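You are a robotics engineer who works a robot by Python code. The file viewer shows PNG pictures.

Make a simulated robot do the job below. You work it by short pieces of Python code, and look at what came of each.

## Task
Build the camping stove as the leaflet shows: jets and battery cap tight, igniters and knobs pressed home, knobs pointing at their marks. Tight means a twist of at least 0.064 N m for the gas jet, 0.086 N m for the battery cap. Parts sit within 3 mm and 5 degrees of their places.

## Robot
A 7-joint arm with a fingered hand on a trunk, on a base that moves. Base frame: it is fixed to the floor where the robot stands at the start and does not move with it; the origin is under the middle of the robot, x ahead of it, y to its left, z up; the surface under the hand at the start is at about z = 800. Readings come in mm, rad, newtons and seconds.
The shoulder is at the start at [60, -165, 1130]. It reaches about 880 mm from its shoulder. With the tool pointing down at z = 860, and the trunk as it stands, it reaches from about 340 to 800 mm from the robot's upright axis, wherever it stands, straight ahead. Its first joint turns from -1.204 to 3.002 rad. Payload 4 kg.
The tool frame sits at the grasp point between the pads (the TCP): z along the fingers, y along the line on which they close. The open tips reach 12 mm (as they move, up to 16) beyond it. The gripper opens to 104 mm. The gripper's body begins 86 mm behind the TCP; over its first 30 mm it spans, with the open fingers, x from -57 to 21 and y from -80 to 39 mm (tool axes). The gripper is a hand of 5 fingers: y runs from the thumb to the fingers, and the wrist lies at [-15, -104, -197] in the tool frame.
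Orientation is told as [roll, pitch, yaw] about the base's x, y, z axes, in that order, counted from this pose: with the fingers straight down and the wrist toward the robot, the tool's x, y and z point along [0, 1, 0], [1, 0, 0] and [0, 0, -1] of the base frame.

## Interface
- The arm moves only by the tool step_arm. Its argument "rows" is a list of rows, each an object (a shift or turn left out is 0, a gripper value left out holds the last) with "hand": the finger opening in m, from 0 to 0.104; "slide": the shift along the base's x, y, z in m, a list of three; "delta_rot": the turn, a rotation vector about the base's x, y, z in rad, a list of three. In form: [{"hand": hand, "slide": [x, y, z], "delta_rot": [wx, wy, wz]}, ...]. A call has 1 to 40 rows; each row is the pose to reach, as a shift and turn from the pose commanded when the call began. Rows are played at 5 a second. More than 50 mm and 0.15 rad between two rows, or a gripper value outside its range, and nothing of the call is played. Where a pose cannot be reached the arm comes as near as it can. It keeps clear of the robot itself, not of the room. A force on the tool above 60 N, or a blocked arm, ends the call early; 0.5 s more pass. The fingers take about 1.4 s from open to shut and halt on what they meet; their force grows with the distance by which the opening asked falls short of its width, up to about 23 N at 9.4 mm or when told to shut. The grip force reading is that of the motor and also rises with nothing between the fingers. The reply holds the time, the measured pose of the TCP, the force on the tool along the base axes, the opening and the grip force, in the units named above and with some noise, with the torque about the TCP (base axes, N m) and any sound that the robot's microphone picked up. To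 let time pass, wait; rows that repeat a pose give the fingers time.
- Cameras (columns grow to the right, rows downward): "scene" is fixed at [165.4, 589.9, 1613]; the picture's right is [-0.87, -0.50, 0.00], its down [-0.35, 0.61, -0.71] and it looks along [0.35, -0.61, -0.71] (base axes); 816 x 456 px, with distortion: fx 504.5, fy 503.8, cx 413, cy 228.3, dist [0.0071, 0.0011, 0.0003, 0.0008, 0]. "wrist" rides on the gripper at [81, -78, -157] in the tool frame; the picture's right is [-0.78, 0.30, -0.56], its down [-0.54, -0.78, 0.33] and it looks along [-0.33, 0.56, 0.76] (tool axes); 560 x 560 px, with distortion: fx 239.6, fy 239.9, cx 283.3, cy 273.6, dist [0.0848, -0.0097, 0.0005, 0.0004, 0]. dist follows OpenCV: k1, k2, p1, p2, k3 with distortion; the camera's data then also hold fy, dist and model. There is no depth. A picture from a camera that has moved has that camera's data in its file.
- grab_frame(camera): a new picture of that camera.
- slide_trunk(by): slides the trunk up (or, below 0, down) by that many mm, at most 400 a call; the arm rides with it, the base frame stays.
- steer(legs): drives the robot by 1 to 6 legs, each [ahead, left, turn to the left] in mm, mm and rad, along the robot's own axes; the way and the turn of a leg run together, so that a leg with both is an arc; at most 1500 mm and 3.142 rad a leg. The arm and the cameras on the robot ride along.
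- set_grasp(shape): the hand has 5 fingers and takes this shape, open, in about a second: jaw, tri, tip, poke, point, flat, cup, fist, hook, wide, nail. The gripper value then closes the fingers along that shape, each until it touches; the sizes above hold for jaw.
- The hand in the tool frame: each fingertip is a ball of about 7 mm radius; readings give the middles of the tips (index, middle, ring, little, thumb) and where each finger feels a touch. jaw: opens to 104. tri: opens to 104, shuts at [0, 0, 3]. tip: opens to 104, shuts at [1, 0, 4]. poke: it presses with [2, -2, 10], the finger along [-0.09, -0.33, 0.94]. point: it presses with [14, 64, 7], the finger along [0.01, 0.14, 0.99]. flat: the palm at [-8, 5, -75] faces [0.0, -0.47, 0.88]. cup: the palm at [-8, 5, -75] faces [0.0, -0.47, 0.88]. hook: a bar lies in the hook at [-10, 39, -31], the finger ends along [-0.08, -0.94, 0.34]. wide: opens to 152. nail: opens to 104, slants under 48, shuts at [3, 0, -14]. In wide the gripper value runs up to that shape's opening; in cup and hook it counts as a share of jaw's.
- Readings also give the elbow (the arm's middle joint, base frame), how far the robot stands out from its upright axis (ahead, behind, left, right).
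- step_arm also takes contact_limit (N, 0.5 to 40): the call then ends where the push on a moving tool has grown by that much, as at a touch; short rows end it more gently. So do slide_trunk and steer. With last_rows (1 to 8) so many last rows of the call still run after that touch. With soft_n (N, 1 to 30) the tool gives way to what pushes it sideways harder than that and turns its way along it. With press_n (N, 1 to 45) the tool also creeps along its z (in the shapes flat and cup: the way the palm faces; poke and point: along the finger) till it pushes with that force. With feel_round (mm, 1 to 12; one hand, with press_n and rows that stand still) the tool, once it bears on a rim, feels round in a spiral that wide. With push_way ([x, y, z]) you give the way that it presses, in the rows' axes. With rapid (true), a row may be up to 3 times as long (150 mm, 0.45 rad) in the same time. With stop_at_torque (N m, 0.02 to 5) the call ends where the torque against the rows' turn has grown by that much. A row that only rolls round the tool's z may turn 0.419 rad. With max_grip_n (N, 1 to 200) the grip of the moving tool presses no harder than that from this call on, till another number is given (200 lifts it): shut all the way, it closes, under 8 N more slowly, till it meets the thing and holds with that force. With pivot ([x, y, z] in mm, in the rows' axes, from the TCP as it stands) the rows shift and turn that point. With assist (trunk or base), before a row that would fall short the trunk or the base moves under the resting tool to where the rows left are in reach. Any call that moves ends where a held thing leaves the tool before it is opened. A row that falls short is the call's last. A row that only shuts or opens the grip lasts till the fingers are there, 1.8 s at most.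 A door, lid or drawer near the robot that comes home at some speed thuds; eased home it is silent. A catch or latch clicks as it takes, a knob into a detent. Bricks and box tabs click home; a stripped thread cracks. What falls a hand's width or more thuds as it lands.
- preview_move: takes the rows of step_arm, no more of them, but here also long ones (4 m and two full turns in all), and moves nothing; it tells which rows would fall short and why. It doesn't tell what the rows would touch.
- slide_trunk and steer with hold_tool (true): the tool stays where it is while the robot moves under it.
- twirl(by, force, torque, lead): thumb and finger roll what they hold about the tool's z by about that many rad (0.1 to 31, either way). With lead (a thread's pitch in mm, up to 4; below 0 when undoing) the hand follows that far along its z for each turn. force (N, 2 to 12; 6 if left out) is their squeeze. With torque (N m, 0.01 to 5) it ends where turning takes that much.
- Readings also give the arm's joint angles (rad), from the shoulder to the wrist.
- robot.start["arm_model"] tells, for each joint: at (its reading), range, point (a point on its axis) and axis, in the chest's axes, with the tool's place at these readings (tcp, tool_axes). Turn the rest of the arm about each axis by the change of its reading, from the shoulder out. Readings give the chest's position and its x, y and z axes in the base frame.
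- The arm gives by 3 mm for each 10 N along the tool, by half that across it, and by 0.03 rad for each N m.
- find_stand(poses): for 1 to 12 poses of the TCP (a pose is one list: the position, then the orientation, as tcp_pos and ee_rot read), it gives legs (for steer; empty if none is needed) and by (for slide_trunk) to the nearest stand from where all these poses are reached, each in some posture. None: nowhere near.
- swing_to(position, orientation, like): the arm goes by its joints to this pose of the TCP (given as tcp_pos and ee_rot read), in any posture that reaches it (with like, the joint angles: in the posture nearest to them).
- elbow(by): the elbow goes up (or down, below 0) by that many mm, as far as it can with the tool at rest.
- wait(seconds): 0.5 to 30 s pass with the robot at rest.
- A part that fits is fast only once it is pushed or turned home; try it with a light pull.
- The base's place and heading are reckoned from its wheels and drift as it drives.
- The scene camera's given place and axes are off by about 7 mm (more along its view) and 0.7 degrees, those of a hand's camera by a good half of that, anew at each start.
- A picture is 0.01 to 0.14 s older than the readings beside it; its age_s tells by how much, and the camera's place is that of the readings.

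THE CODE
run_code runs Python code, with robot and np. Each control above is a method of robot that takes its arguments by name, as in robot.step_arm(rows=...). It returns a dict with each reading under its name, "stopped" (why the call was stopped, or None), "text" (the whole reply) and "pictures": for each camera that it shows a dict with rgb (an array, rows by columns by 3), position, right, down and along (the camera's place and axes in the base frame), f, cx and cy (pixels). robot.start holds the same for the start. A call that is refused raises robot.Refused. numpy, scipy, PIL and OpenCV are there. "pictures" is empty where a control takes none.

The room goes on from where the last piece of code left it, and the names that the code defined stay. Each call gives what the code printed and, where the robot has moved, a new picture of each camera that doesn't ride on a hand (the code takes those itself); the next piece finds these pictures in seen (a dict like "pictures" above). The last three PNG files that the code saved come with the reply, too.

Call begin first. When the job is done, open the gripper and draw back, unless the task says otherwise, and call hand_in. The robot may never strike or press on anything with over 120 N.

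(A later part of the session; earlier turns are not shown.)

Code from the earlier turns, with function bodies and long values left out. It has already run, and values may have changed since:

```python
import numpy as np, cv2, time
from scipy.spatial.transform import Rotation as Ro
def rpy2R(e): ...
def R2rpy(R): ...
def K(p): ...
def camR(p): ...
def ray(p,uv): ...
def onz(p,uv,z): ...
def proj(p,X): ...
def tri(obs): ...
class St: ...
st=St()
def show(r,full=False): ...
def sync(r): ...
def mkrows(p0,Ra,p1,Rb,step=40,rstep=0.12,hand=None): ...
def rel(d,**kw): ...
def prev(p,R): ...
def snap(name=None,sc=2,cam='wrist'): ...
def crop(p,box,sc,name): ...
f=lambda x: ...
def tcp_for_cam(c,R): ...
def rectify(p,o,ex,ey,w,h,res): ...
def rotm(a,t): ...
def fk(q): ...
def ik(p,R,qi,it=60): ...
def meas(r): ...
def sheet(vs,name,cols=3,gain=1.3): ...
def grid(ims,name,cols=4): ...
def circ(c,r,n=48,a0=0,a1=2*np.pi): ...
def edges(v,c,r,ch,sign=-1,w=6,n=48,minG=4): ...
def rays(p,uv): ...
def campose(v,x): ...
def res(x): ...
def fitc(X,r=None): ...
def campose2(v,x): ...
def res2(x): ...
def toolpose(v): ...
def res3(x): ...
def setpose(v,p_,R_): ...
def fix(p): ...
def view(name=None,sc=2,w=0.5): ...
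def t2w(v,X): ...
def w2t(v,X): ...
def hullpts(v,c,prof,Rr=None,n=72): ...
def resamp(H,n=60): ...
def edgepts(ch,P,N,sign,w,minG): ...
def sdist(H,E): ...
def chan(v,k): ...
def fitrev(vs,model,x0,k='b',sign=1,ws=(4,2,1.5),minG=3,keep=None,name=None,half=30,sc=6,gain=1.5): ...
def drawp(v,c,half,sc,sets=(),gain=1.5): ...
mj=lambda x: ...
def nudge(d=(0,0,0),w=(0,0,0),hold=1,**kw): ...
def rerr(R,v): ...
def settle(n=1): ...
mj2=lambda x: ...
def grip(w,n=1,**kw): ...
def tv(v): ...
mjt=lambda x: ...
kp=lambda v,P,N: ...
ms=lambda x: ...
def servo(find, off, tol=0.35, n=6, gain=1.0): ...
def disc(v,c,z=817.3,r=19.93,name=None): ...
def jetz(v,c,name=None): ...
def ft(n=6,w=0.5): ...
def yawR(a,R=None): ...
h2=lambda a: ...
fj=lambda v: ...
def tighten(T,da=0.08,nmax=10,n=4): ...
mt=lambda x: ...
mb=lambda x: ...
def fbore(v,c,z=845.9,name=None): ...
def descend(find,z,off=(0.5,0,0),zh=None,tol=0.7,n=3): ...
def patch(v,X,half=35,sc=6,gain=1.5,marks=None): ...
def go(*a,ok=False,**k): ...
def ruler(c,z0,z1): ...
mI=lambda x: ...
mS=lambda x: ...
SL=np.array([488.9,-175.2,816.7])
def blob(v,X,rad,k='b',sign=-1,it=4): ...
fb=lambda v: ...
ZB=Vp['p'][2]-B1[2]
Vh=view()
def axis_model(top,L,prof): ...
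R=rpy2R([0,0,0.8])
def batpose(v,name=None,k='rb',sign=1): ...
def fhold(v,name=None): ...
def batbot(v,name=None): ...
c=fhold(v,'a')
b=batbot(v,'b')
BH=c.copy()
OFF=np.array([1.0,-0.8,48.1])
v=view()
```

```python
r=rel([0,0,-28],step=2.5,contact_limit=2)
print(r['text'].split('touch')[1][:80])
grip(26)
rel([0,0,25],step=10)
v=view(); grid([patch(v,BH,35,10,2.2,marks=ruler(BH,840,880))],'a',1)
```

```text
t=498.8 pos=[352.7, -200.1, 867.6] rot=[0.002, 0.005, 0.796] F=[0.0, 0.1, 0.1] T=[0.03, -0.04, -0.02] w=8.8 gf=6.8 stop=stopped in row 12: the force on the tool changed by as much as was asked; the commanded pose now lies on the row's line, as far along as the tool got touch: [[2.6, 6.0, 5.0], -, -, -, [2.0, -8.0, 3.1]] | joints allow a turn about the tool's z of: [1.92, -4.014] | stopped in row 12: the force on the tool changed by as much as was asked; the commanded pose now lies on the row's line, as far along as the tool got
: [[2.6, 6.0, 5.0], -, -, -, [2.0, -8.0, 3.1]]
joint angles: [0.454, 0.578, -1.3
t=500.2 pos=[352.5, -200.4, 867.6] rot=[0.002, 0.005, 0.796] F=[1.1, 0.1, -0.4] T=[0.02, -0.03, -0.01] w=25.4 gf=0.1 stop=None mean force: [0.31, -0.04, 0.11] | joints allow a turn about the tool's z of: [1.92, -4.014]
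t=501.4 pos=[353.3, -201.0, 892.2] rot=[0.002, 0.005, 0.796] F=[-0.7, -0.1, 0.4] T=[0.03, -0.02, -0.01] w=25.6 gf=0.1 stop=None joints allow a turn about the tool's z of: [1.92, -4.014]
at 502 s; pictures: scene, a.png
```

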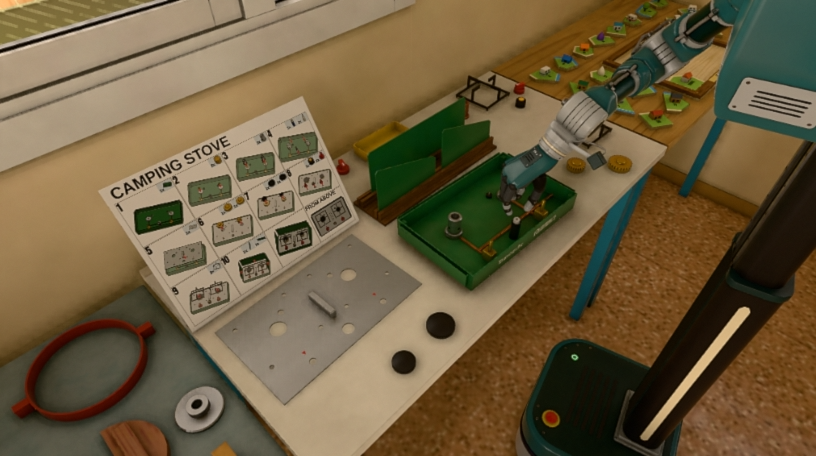

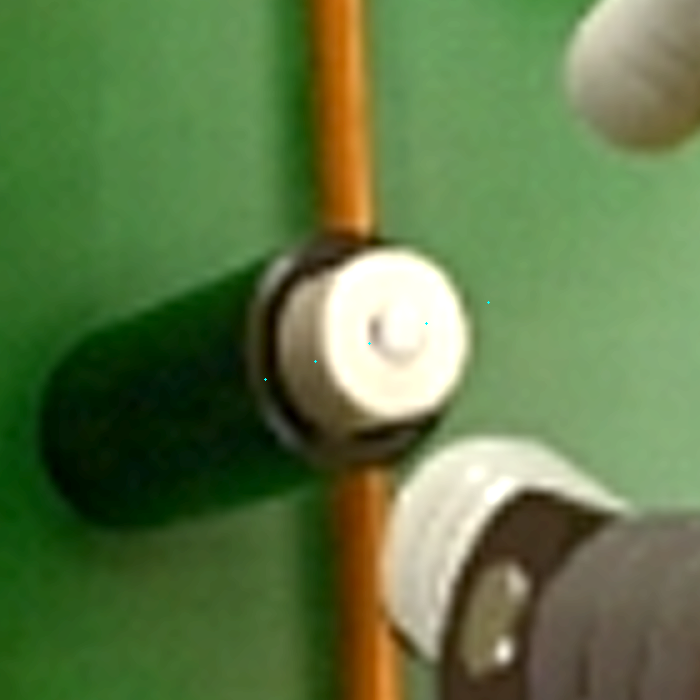

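```python
rel([0,0,40])
I2=np.array([401.8,-496.2,849.]);I1=np.array([413.5,-452.8,849.])
go([400,-480,930],rpy2R([0,0,0.1]),hand=24)
go([I2[0],I2[1],895],step=20); settle()
go([I2[0],I2[1],875],step=15)
v=view(); V9=v
def ignmarks(c): return np.vstack([circ(c,4.2,16),circ(c+[0,0,-19],7,24),circ(c+[0,0,-37],7,24),[c+[0,0,8]]])
grid([patch(v,I2-[0,0,15],30,14,1.8,marks=ignmarks(I2))],'a',1)
```

```text
t=502.5 pos=[353.9, -199.5, 930.5] rot=[0.002, 0.005, 0.796] F=[0.4, 0.3, -0.1] T=[0.02, 0.02, 0.0] w=25.6 gf=0.0 stop=None joints allow a turn about the tool's z of: [1.745, -4.014]
t=504.5 pos=[401.0, -480.0, 929.3] rot=[0.004, 0.001, 0.104] F=[-0.4, 0.1, 0.0] T=[0.02, -0.01, -0.04] w=25.0 gf=0.0 stop=None joints allow a turn about the tool's z of: [1.396, -0.524]
t=505.3 pos=[401.4, -497.7, 894.4] rot=[0.003, 0.001, 0.105] F=[0.1, 0.5, 0.0] T=[-0.02, 0.01, -0.02] w=25.0 gf=0.0 stop=None joints allow a turn about the tool's z of: [1.571, -0.524]
t=507.8 pos=[402.0, -495.1, 875.1] rot=[-0.006, 0.002, 0.096] F=[0.1, -0.4, -0.1] T=[-0.01, 0.01, 0.02] w=25.0 gf=0.1 stop=None joints allow a turn about the tool's z of: [2.269, -0.524]
at 508 s; pictures: scene, a.png
```

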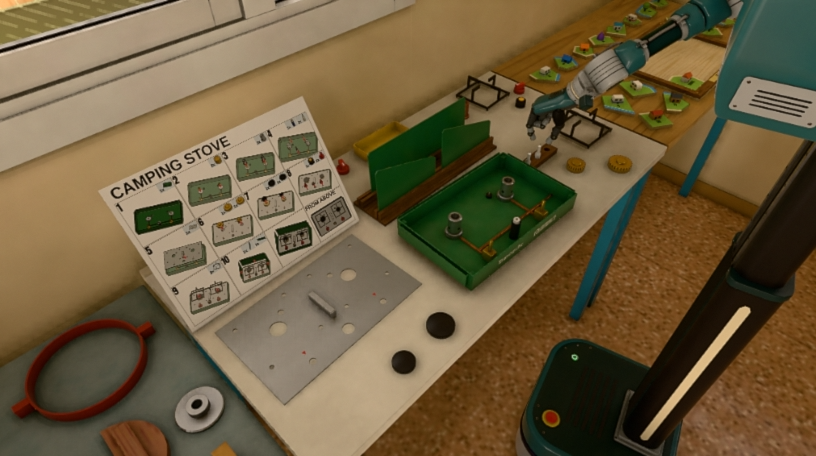

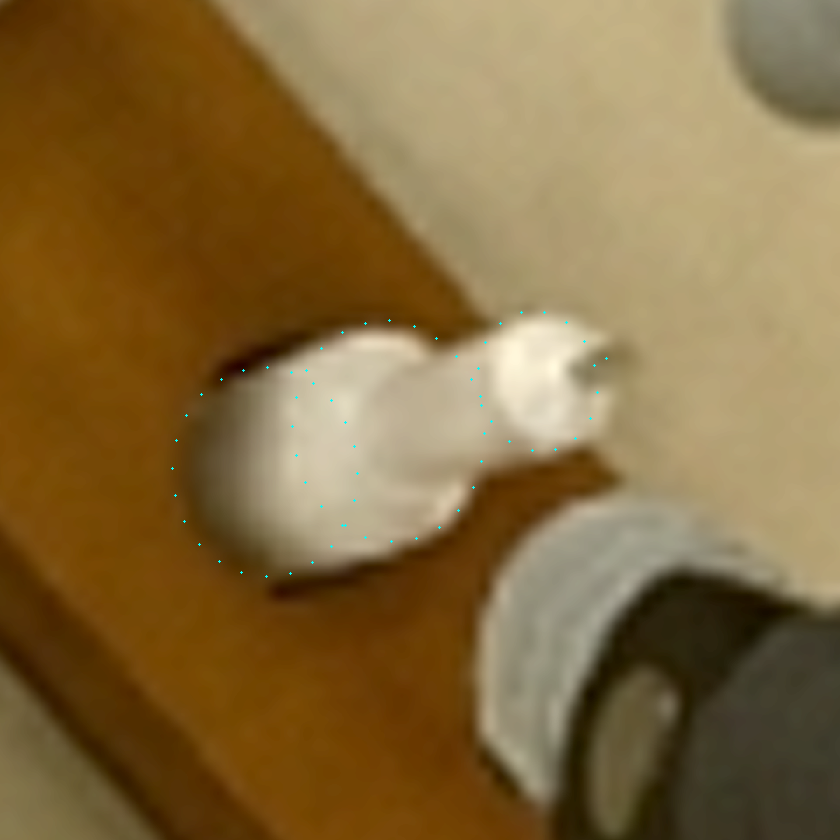

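```python
def fign(v,c,name=None):
    th=proj(v,t2w(v,[0.3,-20,3]))[0]
    kp_=lambda v,P,N: (N[:,0]<0.45)&(np.linalg.norm(P-th,axis=1)>16)
    x,m,n_=fitrev([v],lambda x:([x[0],x[1],0],[(6.9,813.5),(6.9,830)]),c[:2],'sat',1,ws=(3,1.5),keep=kp_,name=name,half=28,sc=12)
    return np.r_[x,849.]
print(fign(v,I2,'b'))
I2=fign(v,I2)
Vp=descend(lambda v:fign(v,I2),844.5,off=(0.6,-0.3,0),zh=868,tol=0.6)
print(w2t(Vp,fign(Vp,I2,'c')))
```

```text
[ 402.28 -496.95  849.  ]
t=509.2 pos=[403.1, -494.5, 867.8] rot=[-0.006, 0.0, 0.098] F=[0.6, 0.2, -0.5] T=[-0.02, 0.01, 0.0] w=25.0 gf=0.0 stop=None joints allow a turn about the tool's z of: [1.745, -0.524]
servo 0 [ 402.81 -496.98  849.  ] err [ 0.62 -2.86] z 868.8 rot [5.38 1.95 3.91]
servo 1 [ 403.16 -496.66  849.  ] err [-0.63  0.25] z 867.4 rot [5.25 0.69 2.8 ]
servo 2 [ 402.69 -496.83  849.  ] err [ 0.37 -0.21] z 868.5 rot [5.58 1.43 3.59]
t=513.4 pos=[403.4, -498.7, 844.1] rot=[-0.006, 0.002, 0.096] F=[0.0, 0.7, -0.8] T=[-0.02, 0.0, -0.01] w=25.0 gf=0.0 stop=None joints allow a turn about the tool's z of: [1.92, -0.524]
servo 0 [ 403.11 -496.93  849.  ] err [0.71 0.45] z 844.4 rot [5.54 0.1  3.96]
servo 1 [ 402.52 -497.21  849.  ] err [ 0.32 -0.25] z 843.7 rot [5.17 1.4  4.12]
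[ 0.29  0.   -5.25]
at 515 s; pictures: scene, b.png, c.png
```

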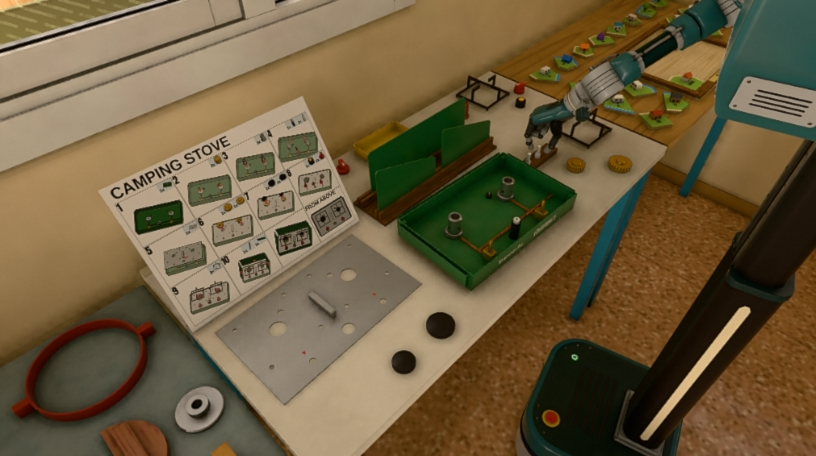

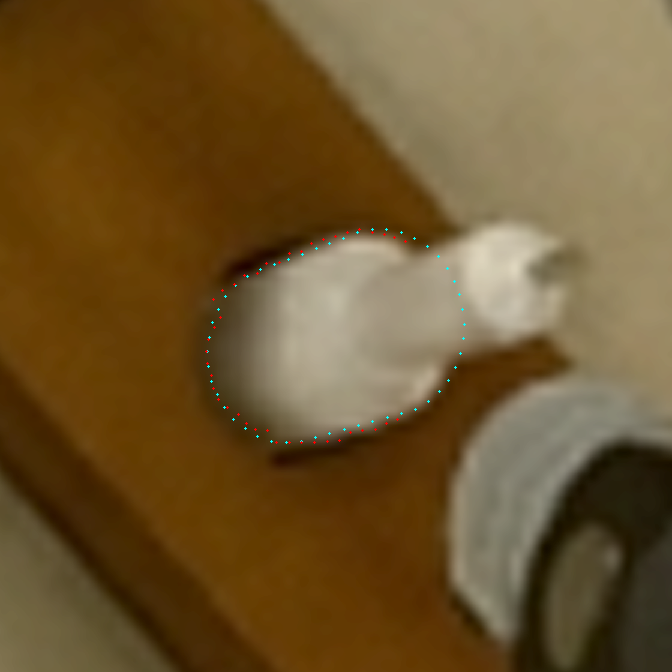

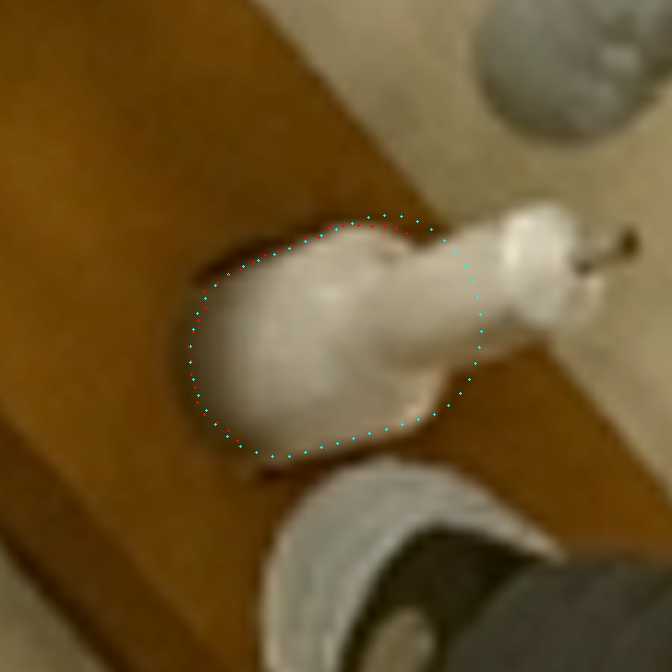

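```python
c=fign(Vp,I2); H=hullpts(Vp,[c[0],c[1],0],[(6.9,813.5),(6.9,830)]); cc=(H.max(0)+H.min(0))/2
px=lambda x,y: cc+(np.array([x,y])+.5)/12-28
print(w2t(Vp,onz(Vp,px(552,266),849)), px(629,243))
c9=fign(V9,I2); H=hullpts(V9,[c9[0],c9[1],0],[(6.9,813.5),(6.9,830)]); c9c=(H.max(0)+H.min(0))/2
print(onz(V9,c9c+(np.array([514,280])+.5)/12-28,849),onz(Vp,px(552,266),849))
for z in (856,857,858): print(w2t(Vp,onz(Vp,px(629,243),z)))
grid([patch(tv(Vp),[0,0,5],30,14,1.8,marks=ignmarks(np.array([0,0,0.]))*[1,1,-1]+[0.8,-0.5,-5.25])],'a',1)
```

```text
[ 0.44 -0.33 -5.25] [291.87 315.87]
[ 402.3  -497.16  849.  ] [ 402.17 -497.1   849.  ]
[ -0.37   0.16 -12.25]
[  0.21  -0.38 -13.25]
[  0.78  -0.91 -14.26]
at 515 s; pictures: a.png
```

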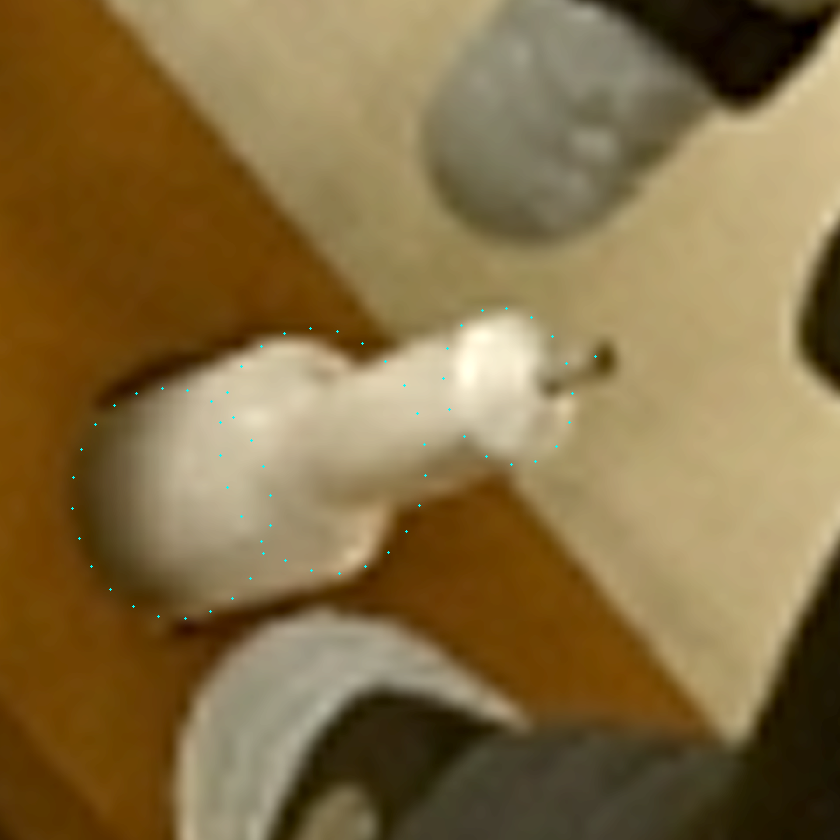

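```python
ZI=Vp['p'][2]-849
grip(0,2,max_grip_n=8)
Vg=view()
rel([0,0,28],step=4,contact_limit=4)
Vh=view()
go([440,-540,900])
Vh2=view()
def imarks(t,b,L=46.6): 
    t=np.array(t,float);b=np.array(b,float);f=lambda s:t+(b-t)*s/L
    return np.vstack([circ(f(0),4.2,16),circ(f(21),6.9,24),circ(f(L),6.9,24),[f(-8.3)]])
grid([patch(tv(v),[0,0,15],30,10,1.8,marks=imarks([.45,-.35,ZI],[.45,-.35,ZI+46.6])) for v in (Vg,Vh,Vh2)],'a',3)
```

```text
t=517.0 pos=[402.7, -496.9, 843.6] rot=[-0.006, 0.0, 0.096] F=[0.8, 0.4, -0.4] T=[-0.02, 0.02, -0.02] w=4.3 gf=4.0 stop=None mean force: [-0.05, 0.0, 0.1] | touch: [[2.1, 1.7, 3.8], -, -, -, [2.0, -5.8, 3.0]] | joints allow a turn about the tool's z of: [1.92, -0.524]
t=519.4 pos=[402.4, -496.7, 872.5] rot=[-0.008, -0.001, 0.097] F=[0.6, 0.6, -0.2] T=[-0.01, 0.02, 0.01] w=4.5 gf=3.8 stop=None touch: [[1.8, 2.1, 4.0], -, -, -, [2.1, -5.9, 2.5]] | joints allow a turn about the tool's z of: [2.269, -0.524]
t=521.4 pos=[439.3, -540.5, 900.5] rot=[-0.004, 0.001, 0.097] F=[-0.5, -0.1, -0.1] T=[0.05, 0.02, -0.04] w=2.9 gf=3.6 stop=None touch: [[1.7, 1.8, 3.4], -, -, -, [2.1, -6.5, 3.6]] | joints allow a turn about the tool's z of: [2.443, -0.349]
at 522 s; pictures: scene, a.png
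```

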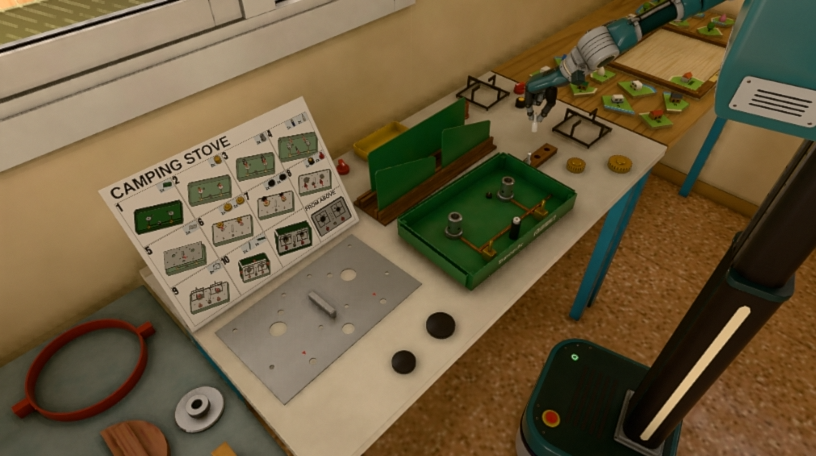

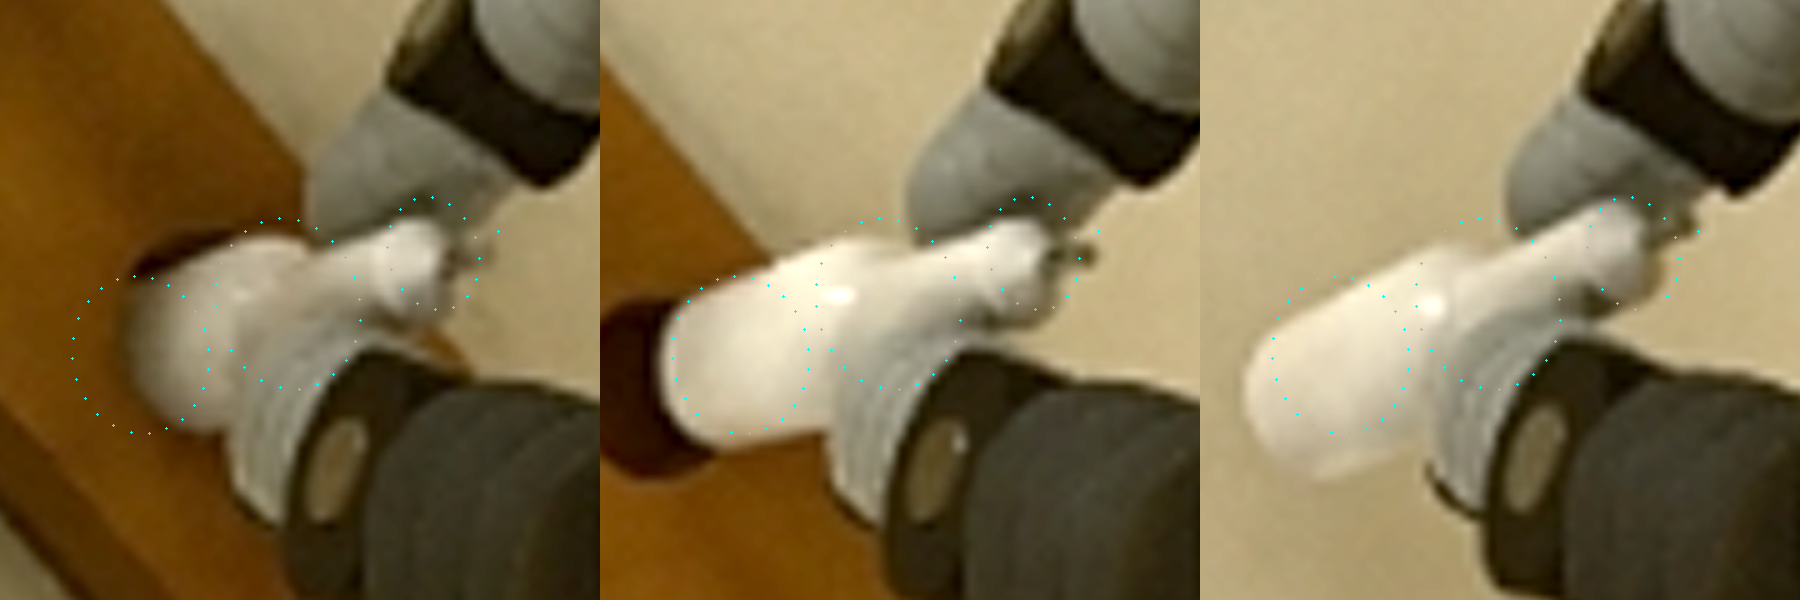

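```python
go([440,-500,925]); go([470,-240,925],rpy2R([0,0,0.5]))
Vh3=view(); robot.wait(seconds=2); Vh4=view()
grid([patch(tv(v),[0,0,15],30,13,1.6,marks=imarks([.45,-.35,ZI],[.45,-.35,ZI+46.6])) for v in (Vh3,Vh4)],'a',2)
print(Vh4['r']['fingertips'],Vh4['r']['width'],Vh4['r']['gripper_force'])
```

```text
t=522.7 pos=[439.3, -499.2, 926.9] rot=[-0.007, -0.002, 0.094] F=[0.2, 0.3, -0.2] T=[-0.01, -0.01, -0.04] w=2.9 gf=3.3 stop=None touch: [[1.7, 1.7, 3.4], -, -, -, [2.5, -5.8, 3.8]] | joints allow a turn about the tool's z of: [2.094, -0.524]
t=524.7 pos=[470.7, -240.0, 923.9] rot=[-0.002, -0.006, 0.498] F=[-0.6, 0.0, 0.2] T=[0.04, -0.02, 0.02] w=1.9 gf=3.2 stop=None touch: [[2.5, 1.9, 4.0], -, -, -, [1.9, -6.3, 2.7]] | joints allow a turn about the tool's z of: [1.745, -3.665]
[[1.4, 7.0, 4.4], [-9.3, -2.5, -53.9], [-25.4, -4.3, -61.7], [-36.2, -7.2, -66.8], [1.1, -11.7, 3.2]] 4.3 4.0
at 528 s; pictures: scene, a.png
```

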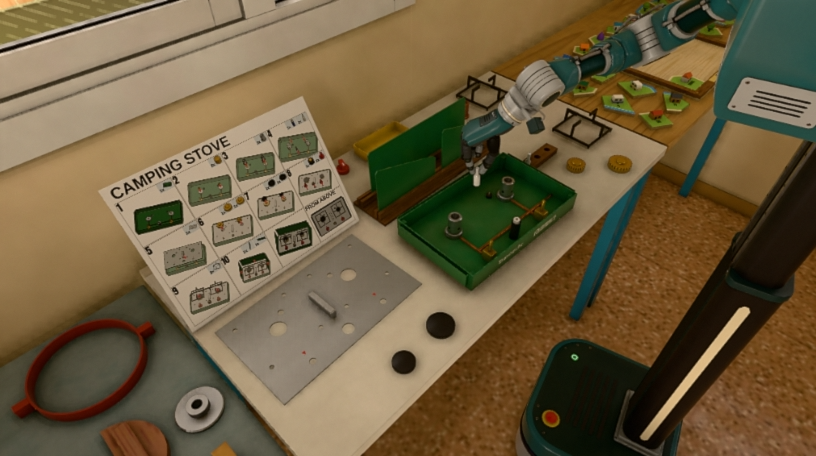

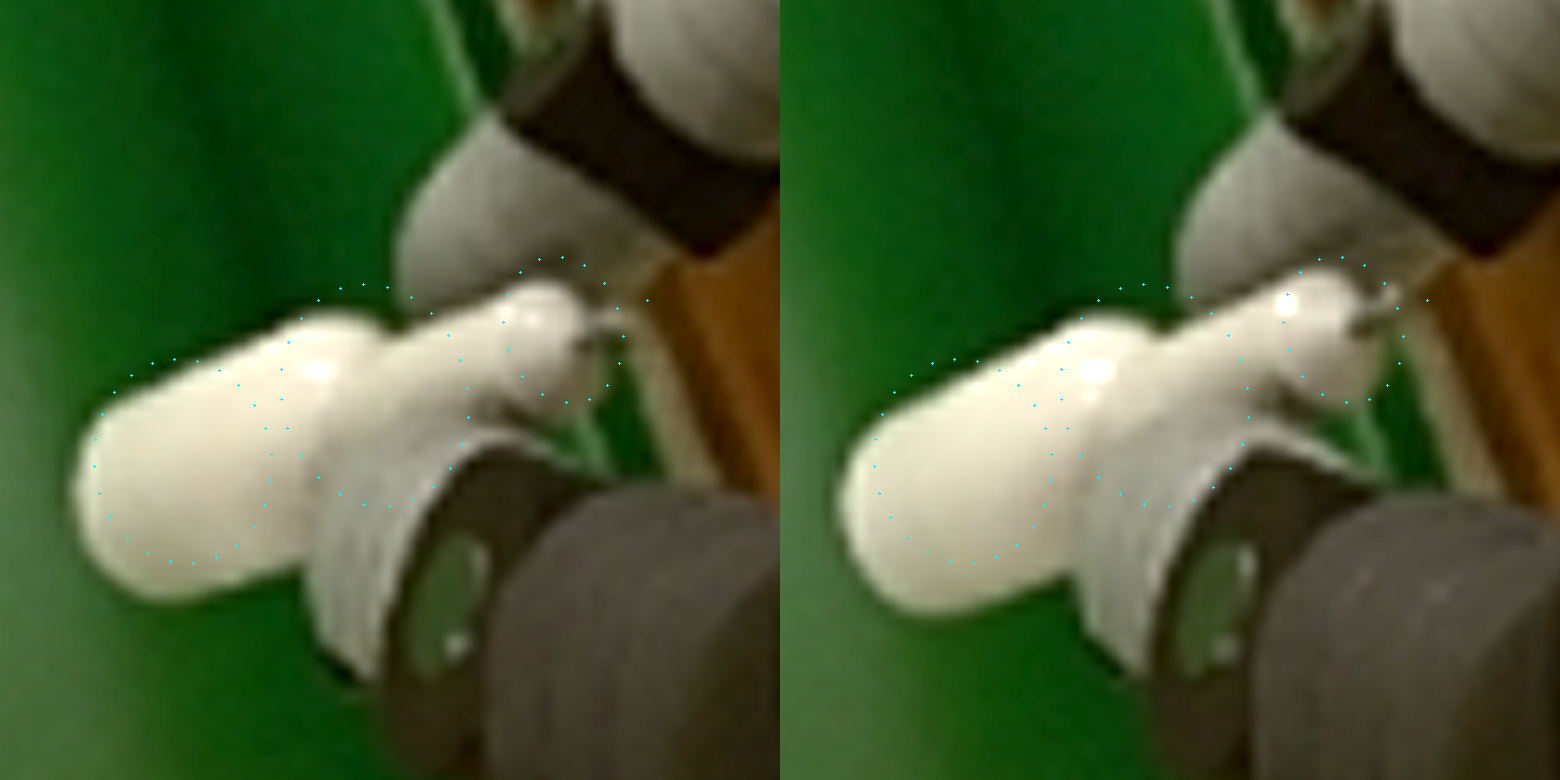

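```python
LI=46.6
def ipose(v,x0=(2,-4),name=None,piv=None):
    u=tv(v)
    def m(x):
        p=np.array([x[2],x[3],3.5]); b=np.array([x[0],x[1],0.]); Lb=LI+ZI-3.5
        d=np.r_[b[:2]-p[:2],0]; d[2]=np.sqrt(Lb**2-d@d); d/=Lb
        Rr=Ro.from_rotvec(np.cross([0,0,1],d)).as_matrix()
        return (p,[(6.9,ZI-3.5+21),(6.9,Lb)],Rr)
    piv=(1.8,-2.0) if piv is None else piv
    m2=lambda x:m([x[0],x[1],*piv])
    th=proj(u,[0.3,-11,3])[0]
    kb=lambda v,P,N:(N[:,0]<0.2)&(np.linalg.norm(P-th,axis=1)>13)&(P[:,0]<proj(u,[2,-2,20])[0][0])
    x,md,n_=fitrev([u],m2,x0,'b',-1,keep=kb,name=name,half=28,sc=12,ws=(4,2,1.5))
    c,prof,Rr=m2(x); return c+Rr@[0,0,prof[1][1]],Rr[:,2],md
print(ipose(Vh3),ipose(Vh4,name='a'))
for i in range(6):
    v=view(); print(v['r']['time'],ipose(v),v['r']['width'],v['r']['gripper_force'])
grip(0,1,max_grip_n=3)
for i in range(8):
    v=view(); print(v['r']['time'],ipose(v),v['r']['width'],v['r']['gripper_force'])
```

```text
(array([ 0.62, -3.08, 41.31]), array([-0.03, -0.03,  1.  ]), 0.10263476518247217) (array([ 1.15, -4.41, 41.27]), array([-0.02, -0.06,  1.  ]), 0.10096661840009347)
528.2 (array([ 0.91, -3.9 , 41.29]), array([-0.02, -0.05,  1.  ]), 0.09722526690524091) 3.3 3.4
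528.8 (array([ 0.9 , -3.89, 41.29]), array([-0.02, -0.05,  1.  ]), 0.09147904551025476) 3.3 4.2
529.3 (array([ 0.89, -3.87, 41.29]), array([-0.02, -0.05,  1.  ]), 0.08624212452110669) 3.3 4.0
529.8 (array([ 0.9 , -3.9 , 41.29]), array([-0.02, -0.05,  1.  ]), 0.09498895016989195) 3.3 3.7
530.3 (array([ 0.91, -3.89, 41.29]), array([-0.02, -0.05,  1.  ]), 0.08914013642572627) 3.3 3.6
530.8 (array([ 0.9 , -3.89, 41.29]), array([-0.02, -0.05,  1.  ]), 0.08980956049344968) 3.3 4.2
t=531.4 pos=[471.1, -239.7, 923.7] rot=[-0.002, -0.007, 0.496] F=[0.1, 0.3, -0.3] T=[-0.01, 0.02, 0.01] w=2.2 gf=2.9 stop=None mean force: [0.1, -0.01, -0.31] | touch: [[2.3, 2.3, 4.3], -, -, -, [2.1, -5.6, 2.2]] | joints allow a turn about the tool's z of: [1.745, -3.665]
531.9 (array([ 0.58, -4.78, 41.23]), array([-0.03, -0.07,  1.  ]), 0.09916118718604139) 2.2 2.5
532.4 (array([ 0.57, -4.79, 41.23]), array([-0.03, -0.07,  1.  ]), 0.09463512850021516) 2.2 2.9
532.9 (array([ 0.59, -4.78, 41.23]), array([-0.03, -0.07,  1.  ]), 0.09856549523652802) 2.2 2.8
533.4 (array([ 0.57, -4.78, 41.23]), array([-0.03, -0.07,  1.  ]), 0.09840163308206229) 2.2 2.4
533.9 (array([ 0.57, -4.78, 41.23]), array([-0.03, -0.07,  1.  ]), 0.09939235549052228) 2.2 3.1
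534.4 (array([ 0.58, -4.77, 41.23]), array([-0.03, -0.07,  1.  ]), 0.09916103681706545) 2.2 2.8
534.9 (array([ 0.58, -4.78, 41.23]), array([-0.03, -0.07,  1.  ]), 0.0981994811455138) 2.2 3.2
535.4 (array([ 0.57, -4.78, 41.23]), array([-0.03, -0.07,  1.  ]), 0.09840163308206229) 2.2 2.9
at 535 s; pictures: scene, a.png
```

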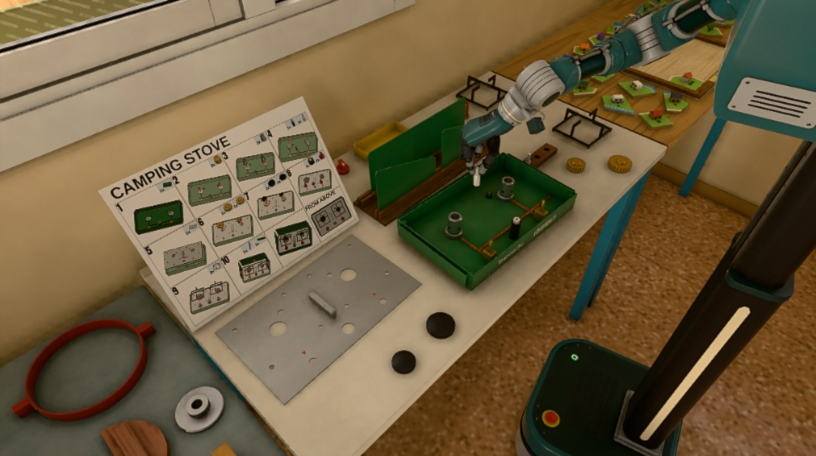

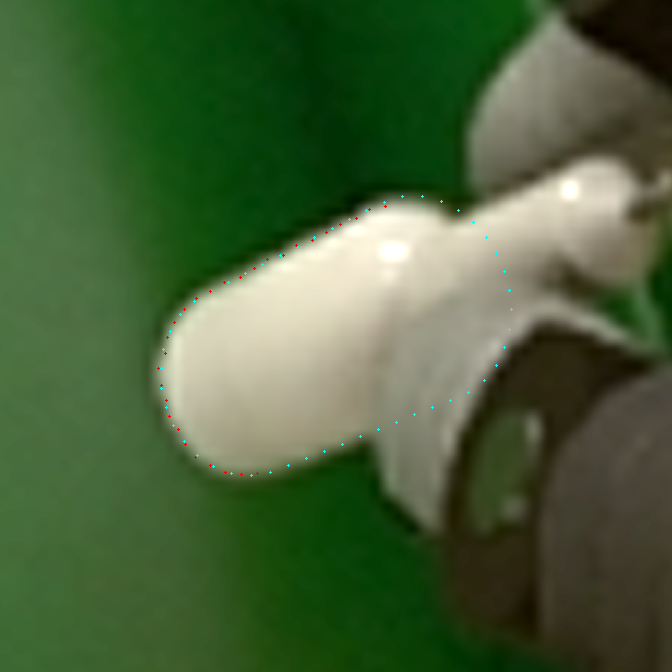

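```python
def fsock(v,c,name=None,half=True):
    kp_=(lambda v,P,N:N[:,0]<0.25) if half else None
    x,m,n_=fitrev([v],lambda x:([x[0],x[1],0],[(7.88,809.7),(7.88,816.7)]),c[:2],'g',1,ws=(3,1.5),minG=1.5,keep=kp_,name=name,half=25,sc=14,gain=2)
    return np.r_[x,816.7]
def upright(d,yaw,frac=1.0):
    R=rpy2R([0,0,yaw]); dw=R@d; w=np.cross(dw,[0,0,-1.])*frac
    return Ro.from_rotvec(w).as_matrix()@R
b,d,_=ipose(v)
R=upright(d,0.5,0.85)
P=np.r_[SL[:2],880]-R@b
go(P,R); settle()
go(st.p-[0,0,38],step=12,contact_limit=3)
v=view(); b,d,_=ipose(v,b[:2],'a'); c=fsock(v,SL,'b'); print(b,v['Rt']@d,t2w(v,b),c)
```

```text
t=536.5 pos=[492.6, -174.2, 919.5] rot=[0.024, -0.065, 0.496] F=[0.6, 0.7, -0.4] T=[0.01, -0.02, 0.0] w=2.2 gf=2.7 stop=None touch: [[2.4, 2.4, 4.1], -, -, -, [2.2, -5.9, 3.1]] | joints allow a turn about the tool's z of: [1.745, -3.491]
t=539.5 pos=[491.5, -177.5, 885.0] rot=[0.025, -0.058, 0.506] F=[-0.3, -0.6, -0.7] T=[0.02, 0.03, 0.01] w=2.2 gf=3.1 stop=None touch: [[1.4, 2.1, 3.6], -, -, -, [2.1, -5.8, 3.1]] | joints allow a turn about the tool's z of: [1.745, -3.316]
[ 1.65 -3.26 41.33] [ 0.01  0.03 -1.  ] [[ 489.54 -175.79  843.64]] [ 489.1 -176.8  816.7]
at 540 s; pictures: scene, a.png, b.png
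```

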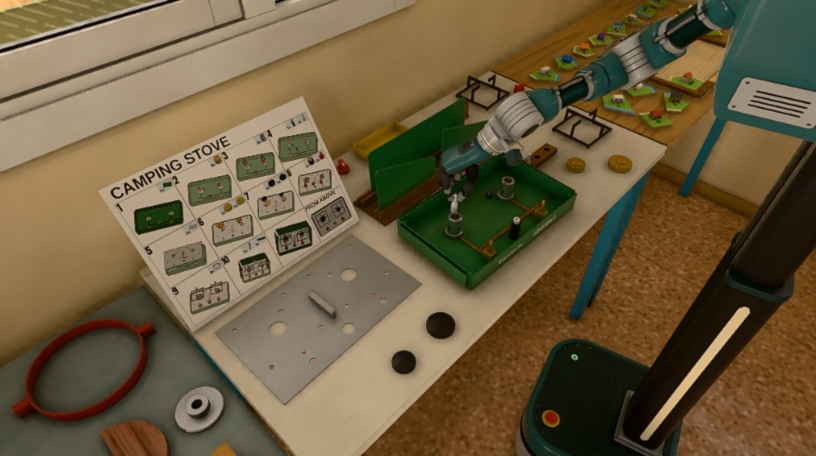

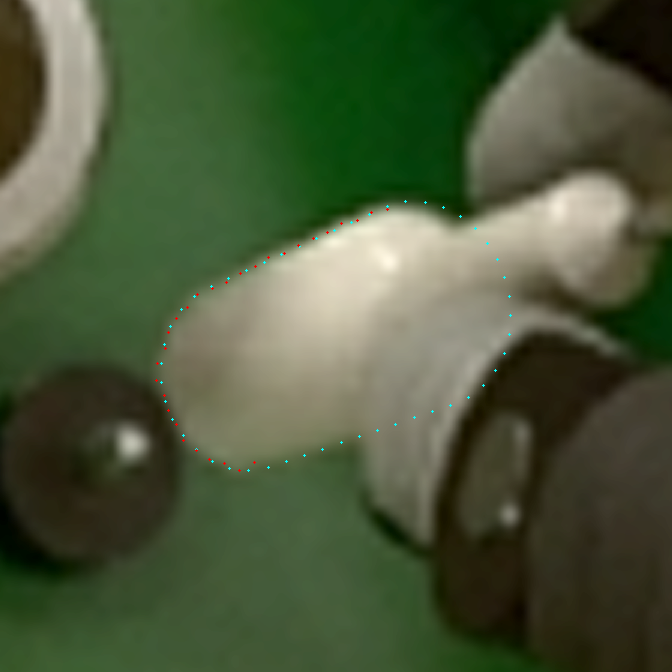

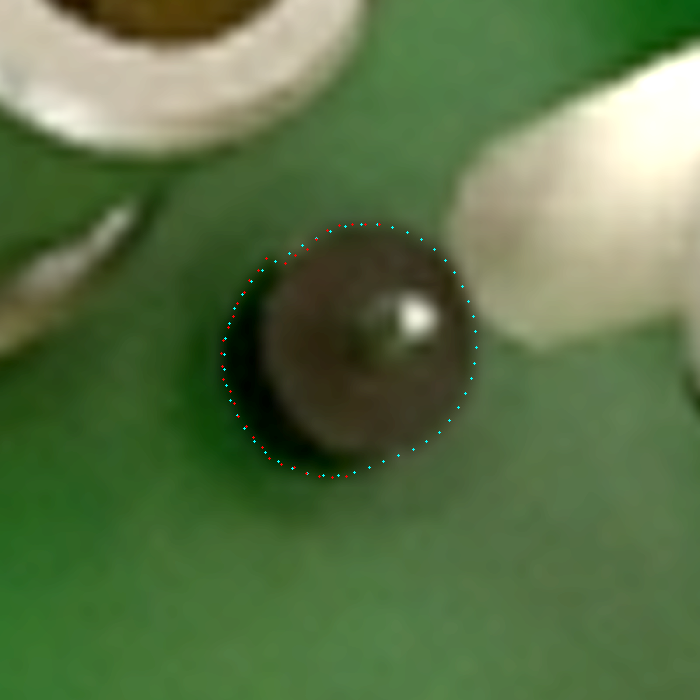

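```python
def servo2(ferr,tol=0.4,n=6,gain=0.9,lim=4):
    for i in range(n):
        v=view(); e=ferr(v)
        print('servo',i,'err',e,'z',round(v['p'][2],1))
        if np.linalg.norm(e)<tol or i==n-1: break
        if np.linalg.norm(e)>lim: raise Exception('big error')
        nudge(np.r_[e*gain,0]); st.p[:2]+=e*gain*0.7
    return v,e
def ierr(S):
    def f(v):
        b,d,_=ipose(v,st.b[:2]); st.b=b; c=fsock(v,S); bw=t2w(v,b)[0]; st.bw=bw; st.dw=v['Rt']@d
        return c[:2]-bw[:2]
    return f
st.b=b; SL=c.copy()
rel([-0.4,-1,-14],step=7,contact_limit=3)
v,e=servo2(ierr(SL)); print(st.bw,st.dw)
im0=patch(v,SL+[0,0,12],25,14,2)
r=rel([0,0,-13],step=1,contact_limit=1.5)
v=view(); print(ierr(SL)(v),st.bw,st.dw,st.b,v['r']['ft_force'])
grid([im0,patch(v,SL+[0,0,12],25,14,2)],'a',2)
```

```text
t=541.0 pos=[492.0, -178.9, 871.5] rot=[0.025, -0.059, 0.503] F=[0.5, -0.3, -0.3] T=[0.02, -0.03, -0.03] w=3.6 gf=3.4 stop=None touch: [[1.9, 0.6, 3.6], -, -, -, [2.0, -5.2, 3.4]] | joints allow a turn about the tool's z of: [1.571, -3.316]
servo 0 err [-0.69  1.13] z 872.2
servo 1 err [2.92 1.4 ] z 871.4
servo 2 err [1.06 0.87] z 872.2
servo 3 err [-1.72 -0.23] z 871.2
servo 4 err [-0.28 -0.38] z 871.1
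servo 5 err [-0.28 -0.35] z 871.2
[ 488.87 -175.72  829.85] [-0.02 -0.02 -1.  ]
t=549.8 pos=[491.4, -175.2, 858.1] rot=[0.026, -0.057, 0.506] F=[0.7, -0.3, -1.0] T=[0.01, 0.0, 0.0] w=5.8 gf=3.0 stop=None touch: [[2.3, 1.5, 3.9], -, -, -, [2.7, -6.8, 3.0]] | joints allow a turn about the tool's z of: [1.571, -0.698]
[-0.79  0.36] [ 489.56 -175.93  817.06] [ 0.01 -0.03 -1.  ] [-0.48 -4.42 41.2 ] [-0.8, 0.2, -0.4]
at 550 s; pictures: scene, a.png
```

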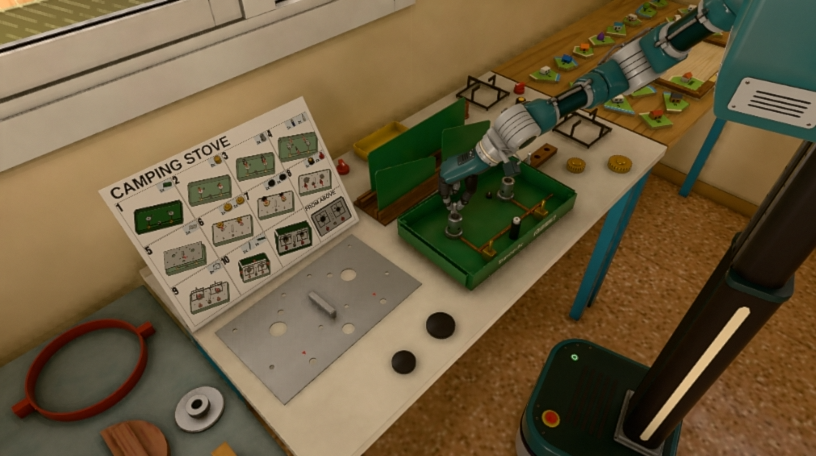

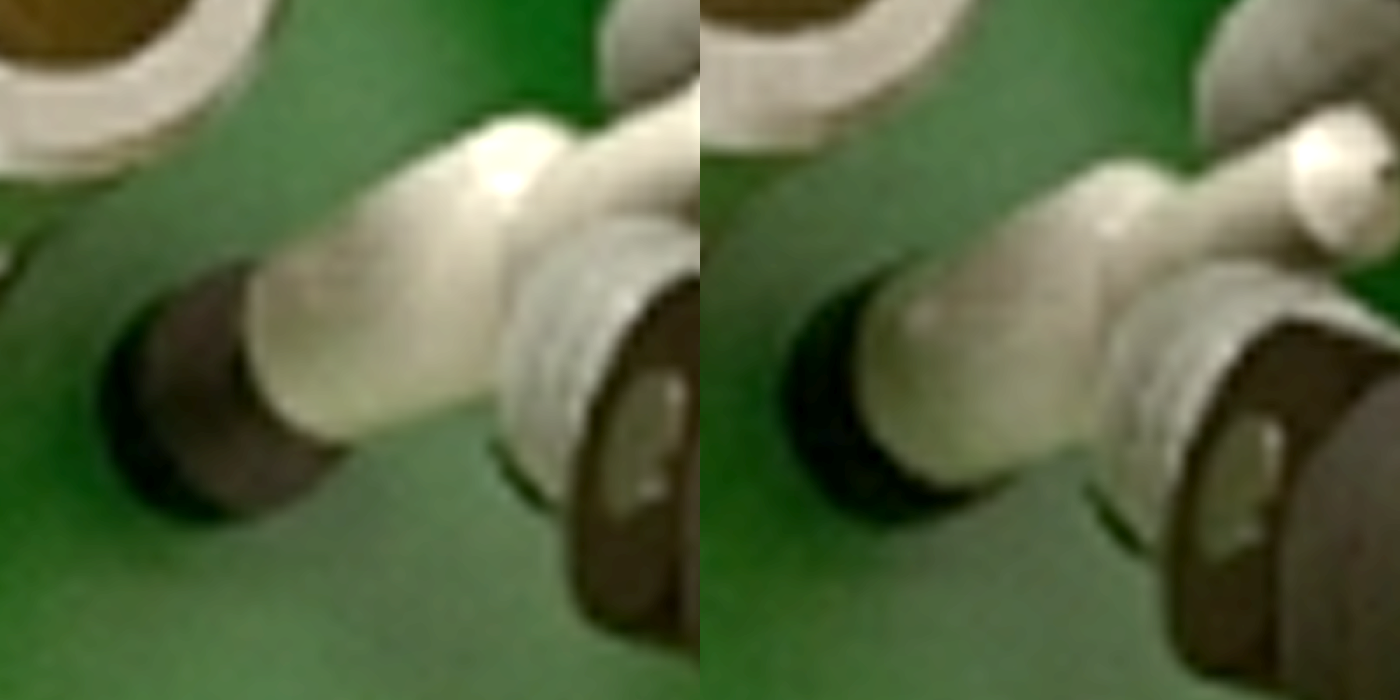

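```python
grip(0,1,max_grip_n=12)
def pressdown(total,step,Fmax,S=None):
    for i in range(int(total/step)):
        r=go(st.p-[0,0,step],hold=1,q=True,contact_limit=Fmax)
        ex=[l for l in r['text'].split('\n') if l.startswith(('touch','sound','mean')) or 'click' in l]
        print(r['tcp_pos'],r['ft_force'],r['width'],r['gripper_force'],ex)
        if r['ft_force'][2]>Fmax or r['stopped']: break
    return r
r=pressdown(9,1.5,12)
v=view(); grid([patch(v,SL+[0,0,20],30,14,2,marks=ruler(SL,816.7,880))],'a',1)
```

```text
t=550.9 pos=[491.4, -175.4, 858.0] rot=[0.027, -0.057, 0.504] F=[0.3, -0.1, -0.6] T=[-0.02, -0.03, 0.02] w=3.2 gf=5.2 stop=None mean force: [0.06, -0.05, -0.21] | touch: [[2.1, 1.9, 3.7], -, -, -, [1.3, -5.8, 2.6]] | joints allow a turn about the tool's z of: [1.571, -0.698]
[491.1, -175.7, 857.3] [-0.1, -0.4, -0.1] 1.6 5.0 ['touch: [[2.0, 2.1, 3.6], -, -, -, [1.2, -5.5, 2.8]]']
[491.9, -177.4, 855.1] [0.1, -1.6, 1.9] 1.7 10.9 ['touch: [[2.3, 0.7, 4.0], -, -, -, [1.5, -5.6, 3.0]]']
[485.1, -170.8, 852.0] [-10.0, 0.5, 2.4] 0.3 11.9 ['touch: [[-0.8, -1.5, 2.3], -, -, -, [-4.0, -4.1, 2.7]]']
[485.5, -171.2, 852.0] [-9.8, 2.4, 2.2] 0.7 12.1 ['touch: [[-0.7, -2.9, 0.6], -, -, -, [-4.1, -4.2, 2.4]]']
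[485.6, -171.2, 851.9] [-10.0, 2.7, 5.0] 0.7 12.0 ['touch: [[-0.8, -2.5, 0.9], -, -, -, [-4.4, -4.9, 2.8]]']
[486.1, -172.1, 852.6] [-11.2, 2.6, 7.2] 0.8 12.3 ['touch: [[-0.8, -1.9, 1.8], -, -, -, [-3.7, -4.0, 1.4]]']
at 556 s; pictures: scene, a.png
```

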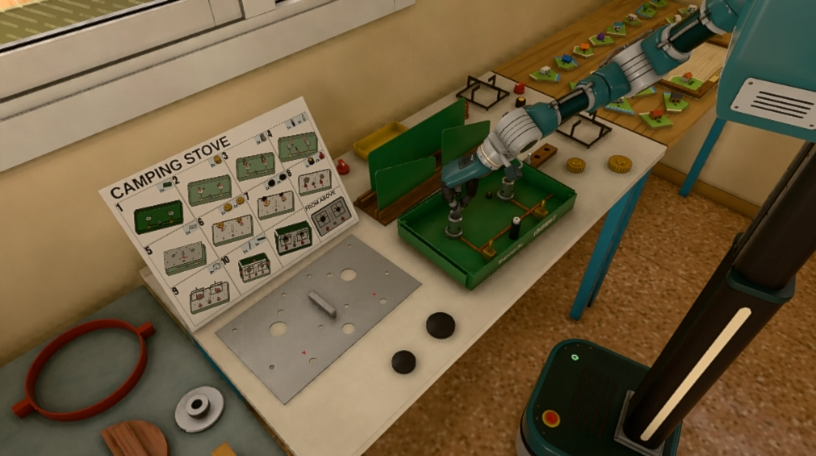

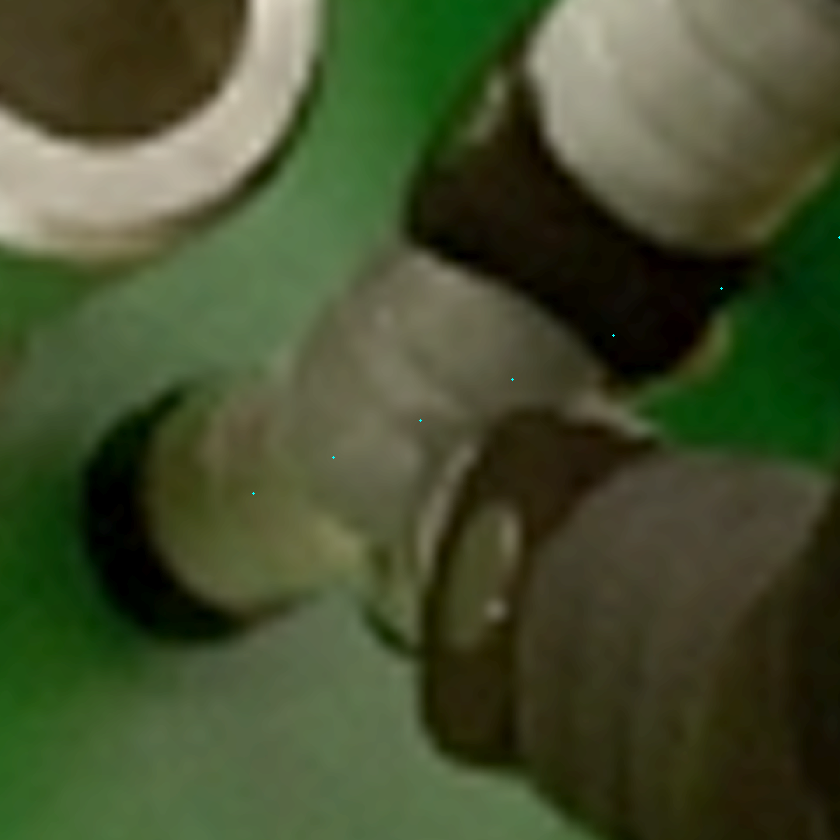

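```python
print(st.p)
go([485,-171,857],hold=1,hand=24,ok=True)
grip(24)
rel([0,0,30],step=10)
go([490,-176,895],rpy2R([0,0,0.5]))
v=view()
def seated(S,dz=0): return imarks(S+[0,0,LI+dz],S+[0,0,dz])
c=fsock(v,SL);print(c)
grid([patch(v,c+[0,0,25],32,13,2,marks=seated(c))],'a',1)
```

```text
[ 485.1 -170.8  847.5]
t=557.3 pos=[490.5, -174.9, 860.1] rot=[0.027, -0.058, 0.504] F=[-0.2, 0.4, -0.4] T=[-0.03, 0.02, -0.03] w=24.2 gf=0.0 stop=None joints allow a turn about the tool's z of: [1.571, -0.698]
t=558.2 pos=[489.9, -176.3, 859.2] rot=[0.027, -0.058, 0.504] F=[-0.8, -0.1, 0.4] T=[0.01, 0.01, -0.01] w=24.2 gf=0.1 stop=None mean force: [-0.06, 0.09, -0.12] | joints allow a turn about the tool's z of: [1.571, -0.698]
t=559.2 pos=[491.6, -176.6, 887.8] rot=[0.027, -0.058, 0.504] F=[0.1, 0.2, 0.2] T=[-0.01, 0.0, 0.01] w=24.2 gf=0.1 stop=None joints allow a turn about the tool's z of: [1.745, -3.316]
t=559.7 pos=[489.0, -175.8, 894.8] rot=[0.004, 0.0, 0.5] F=[-0.4, -0.6, -0.5] T=[-0.05, 0.02, 0.02] w=24.2 gf=0.1 stop=None joints allow a turn about the tool's z of: [1.745, -3.316]
[ 488.58 -176.62  816.7 ]
at 560 s; pictures: scene, a.png
```

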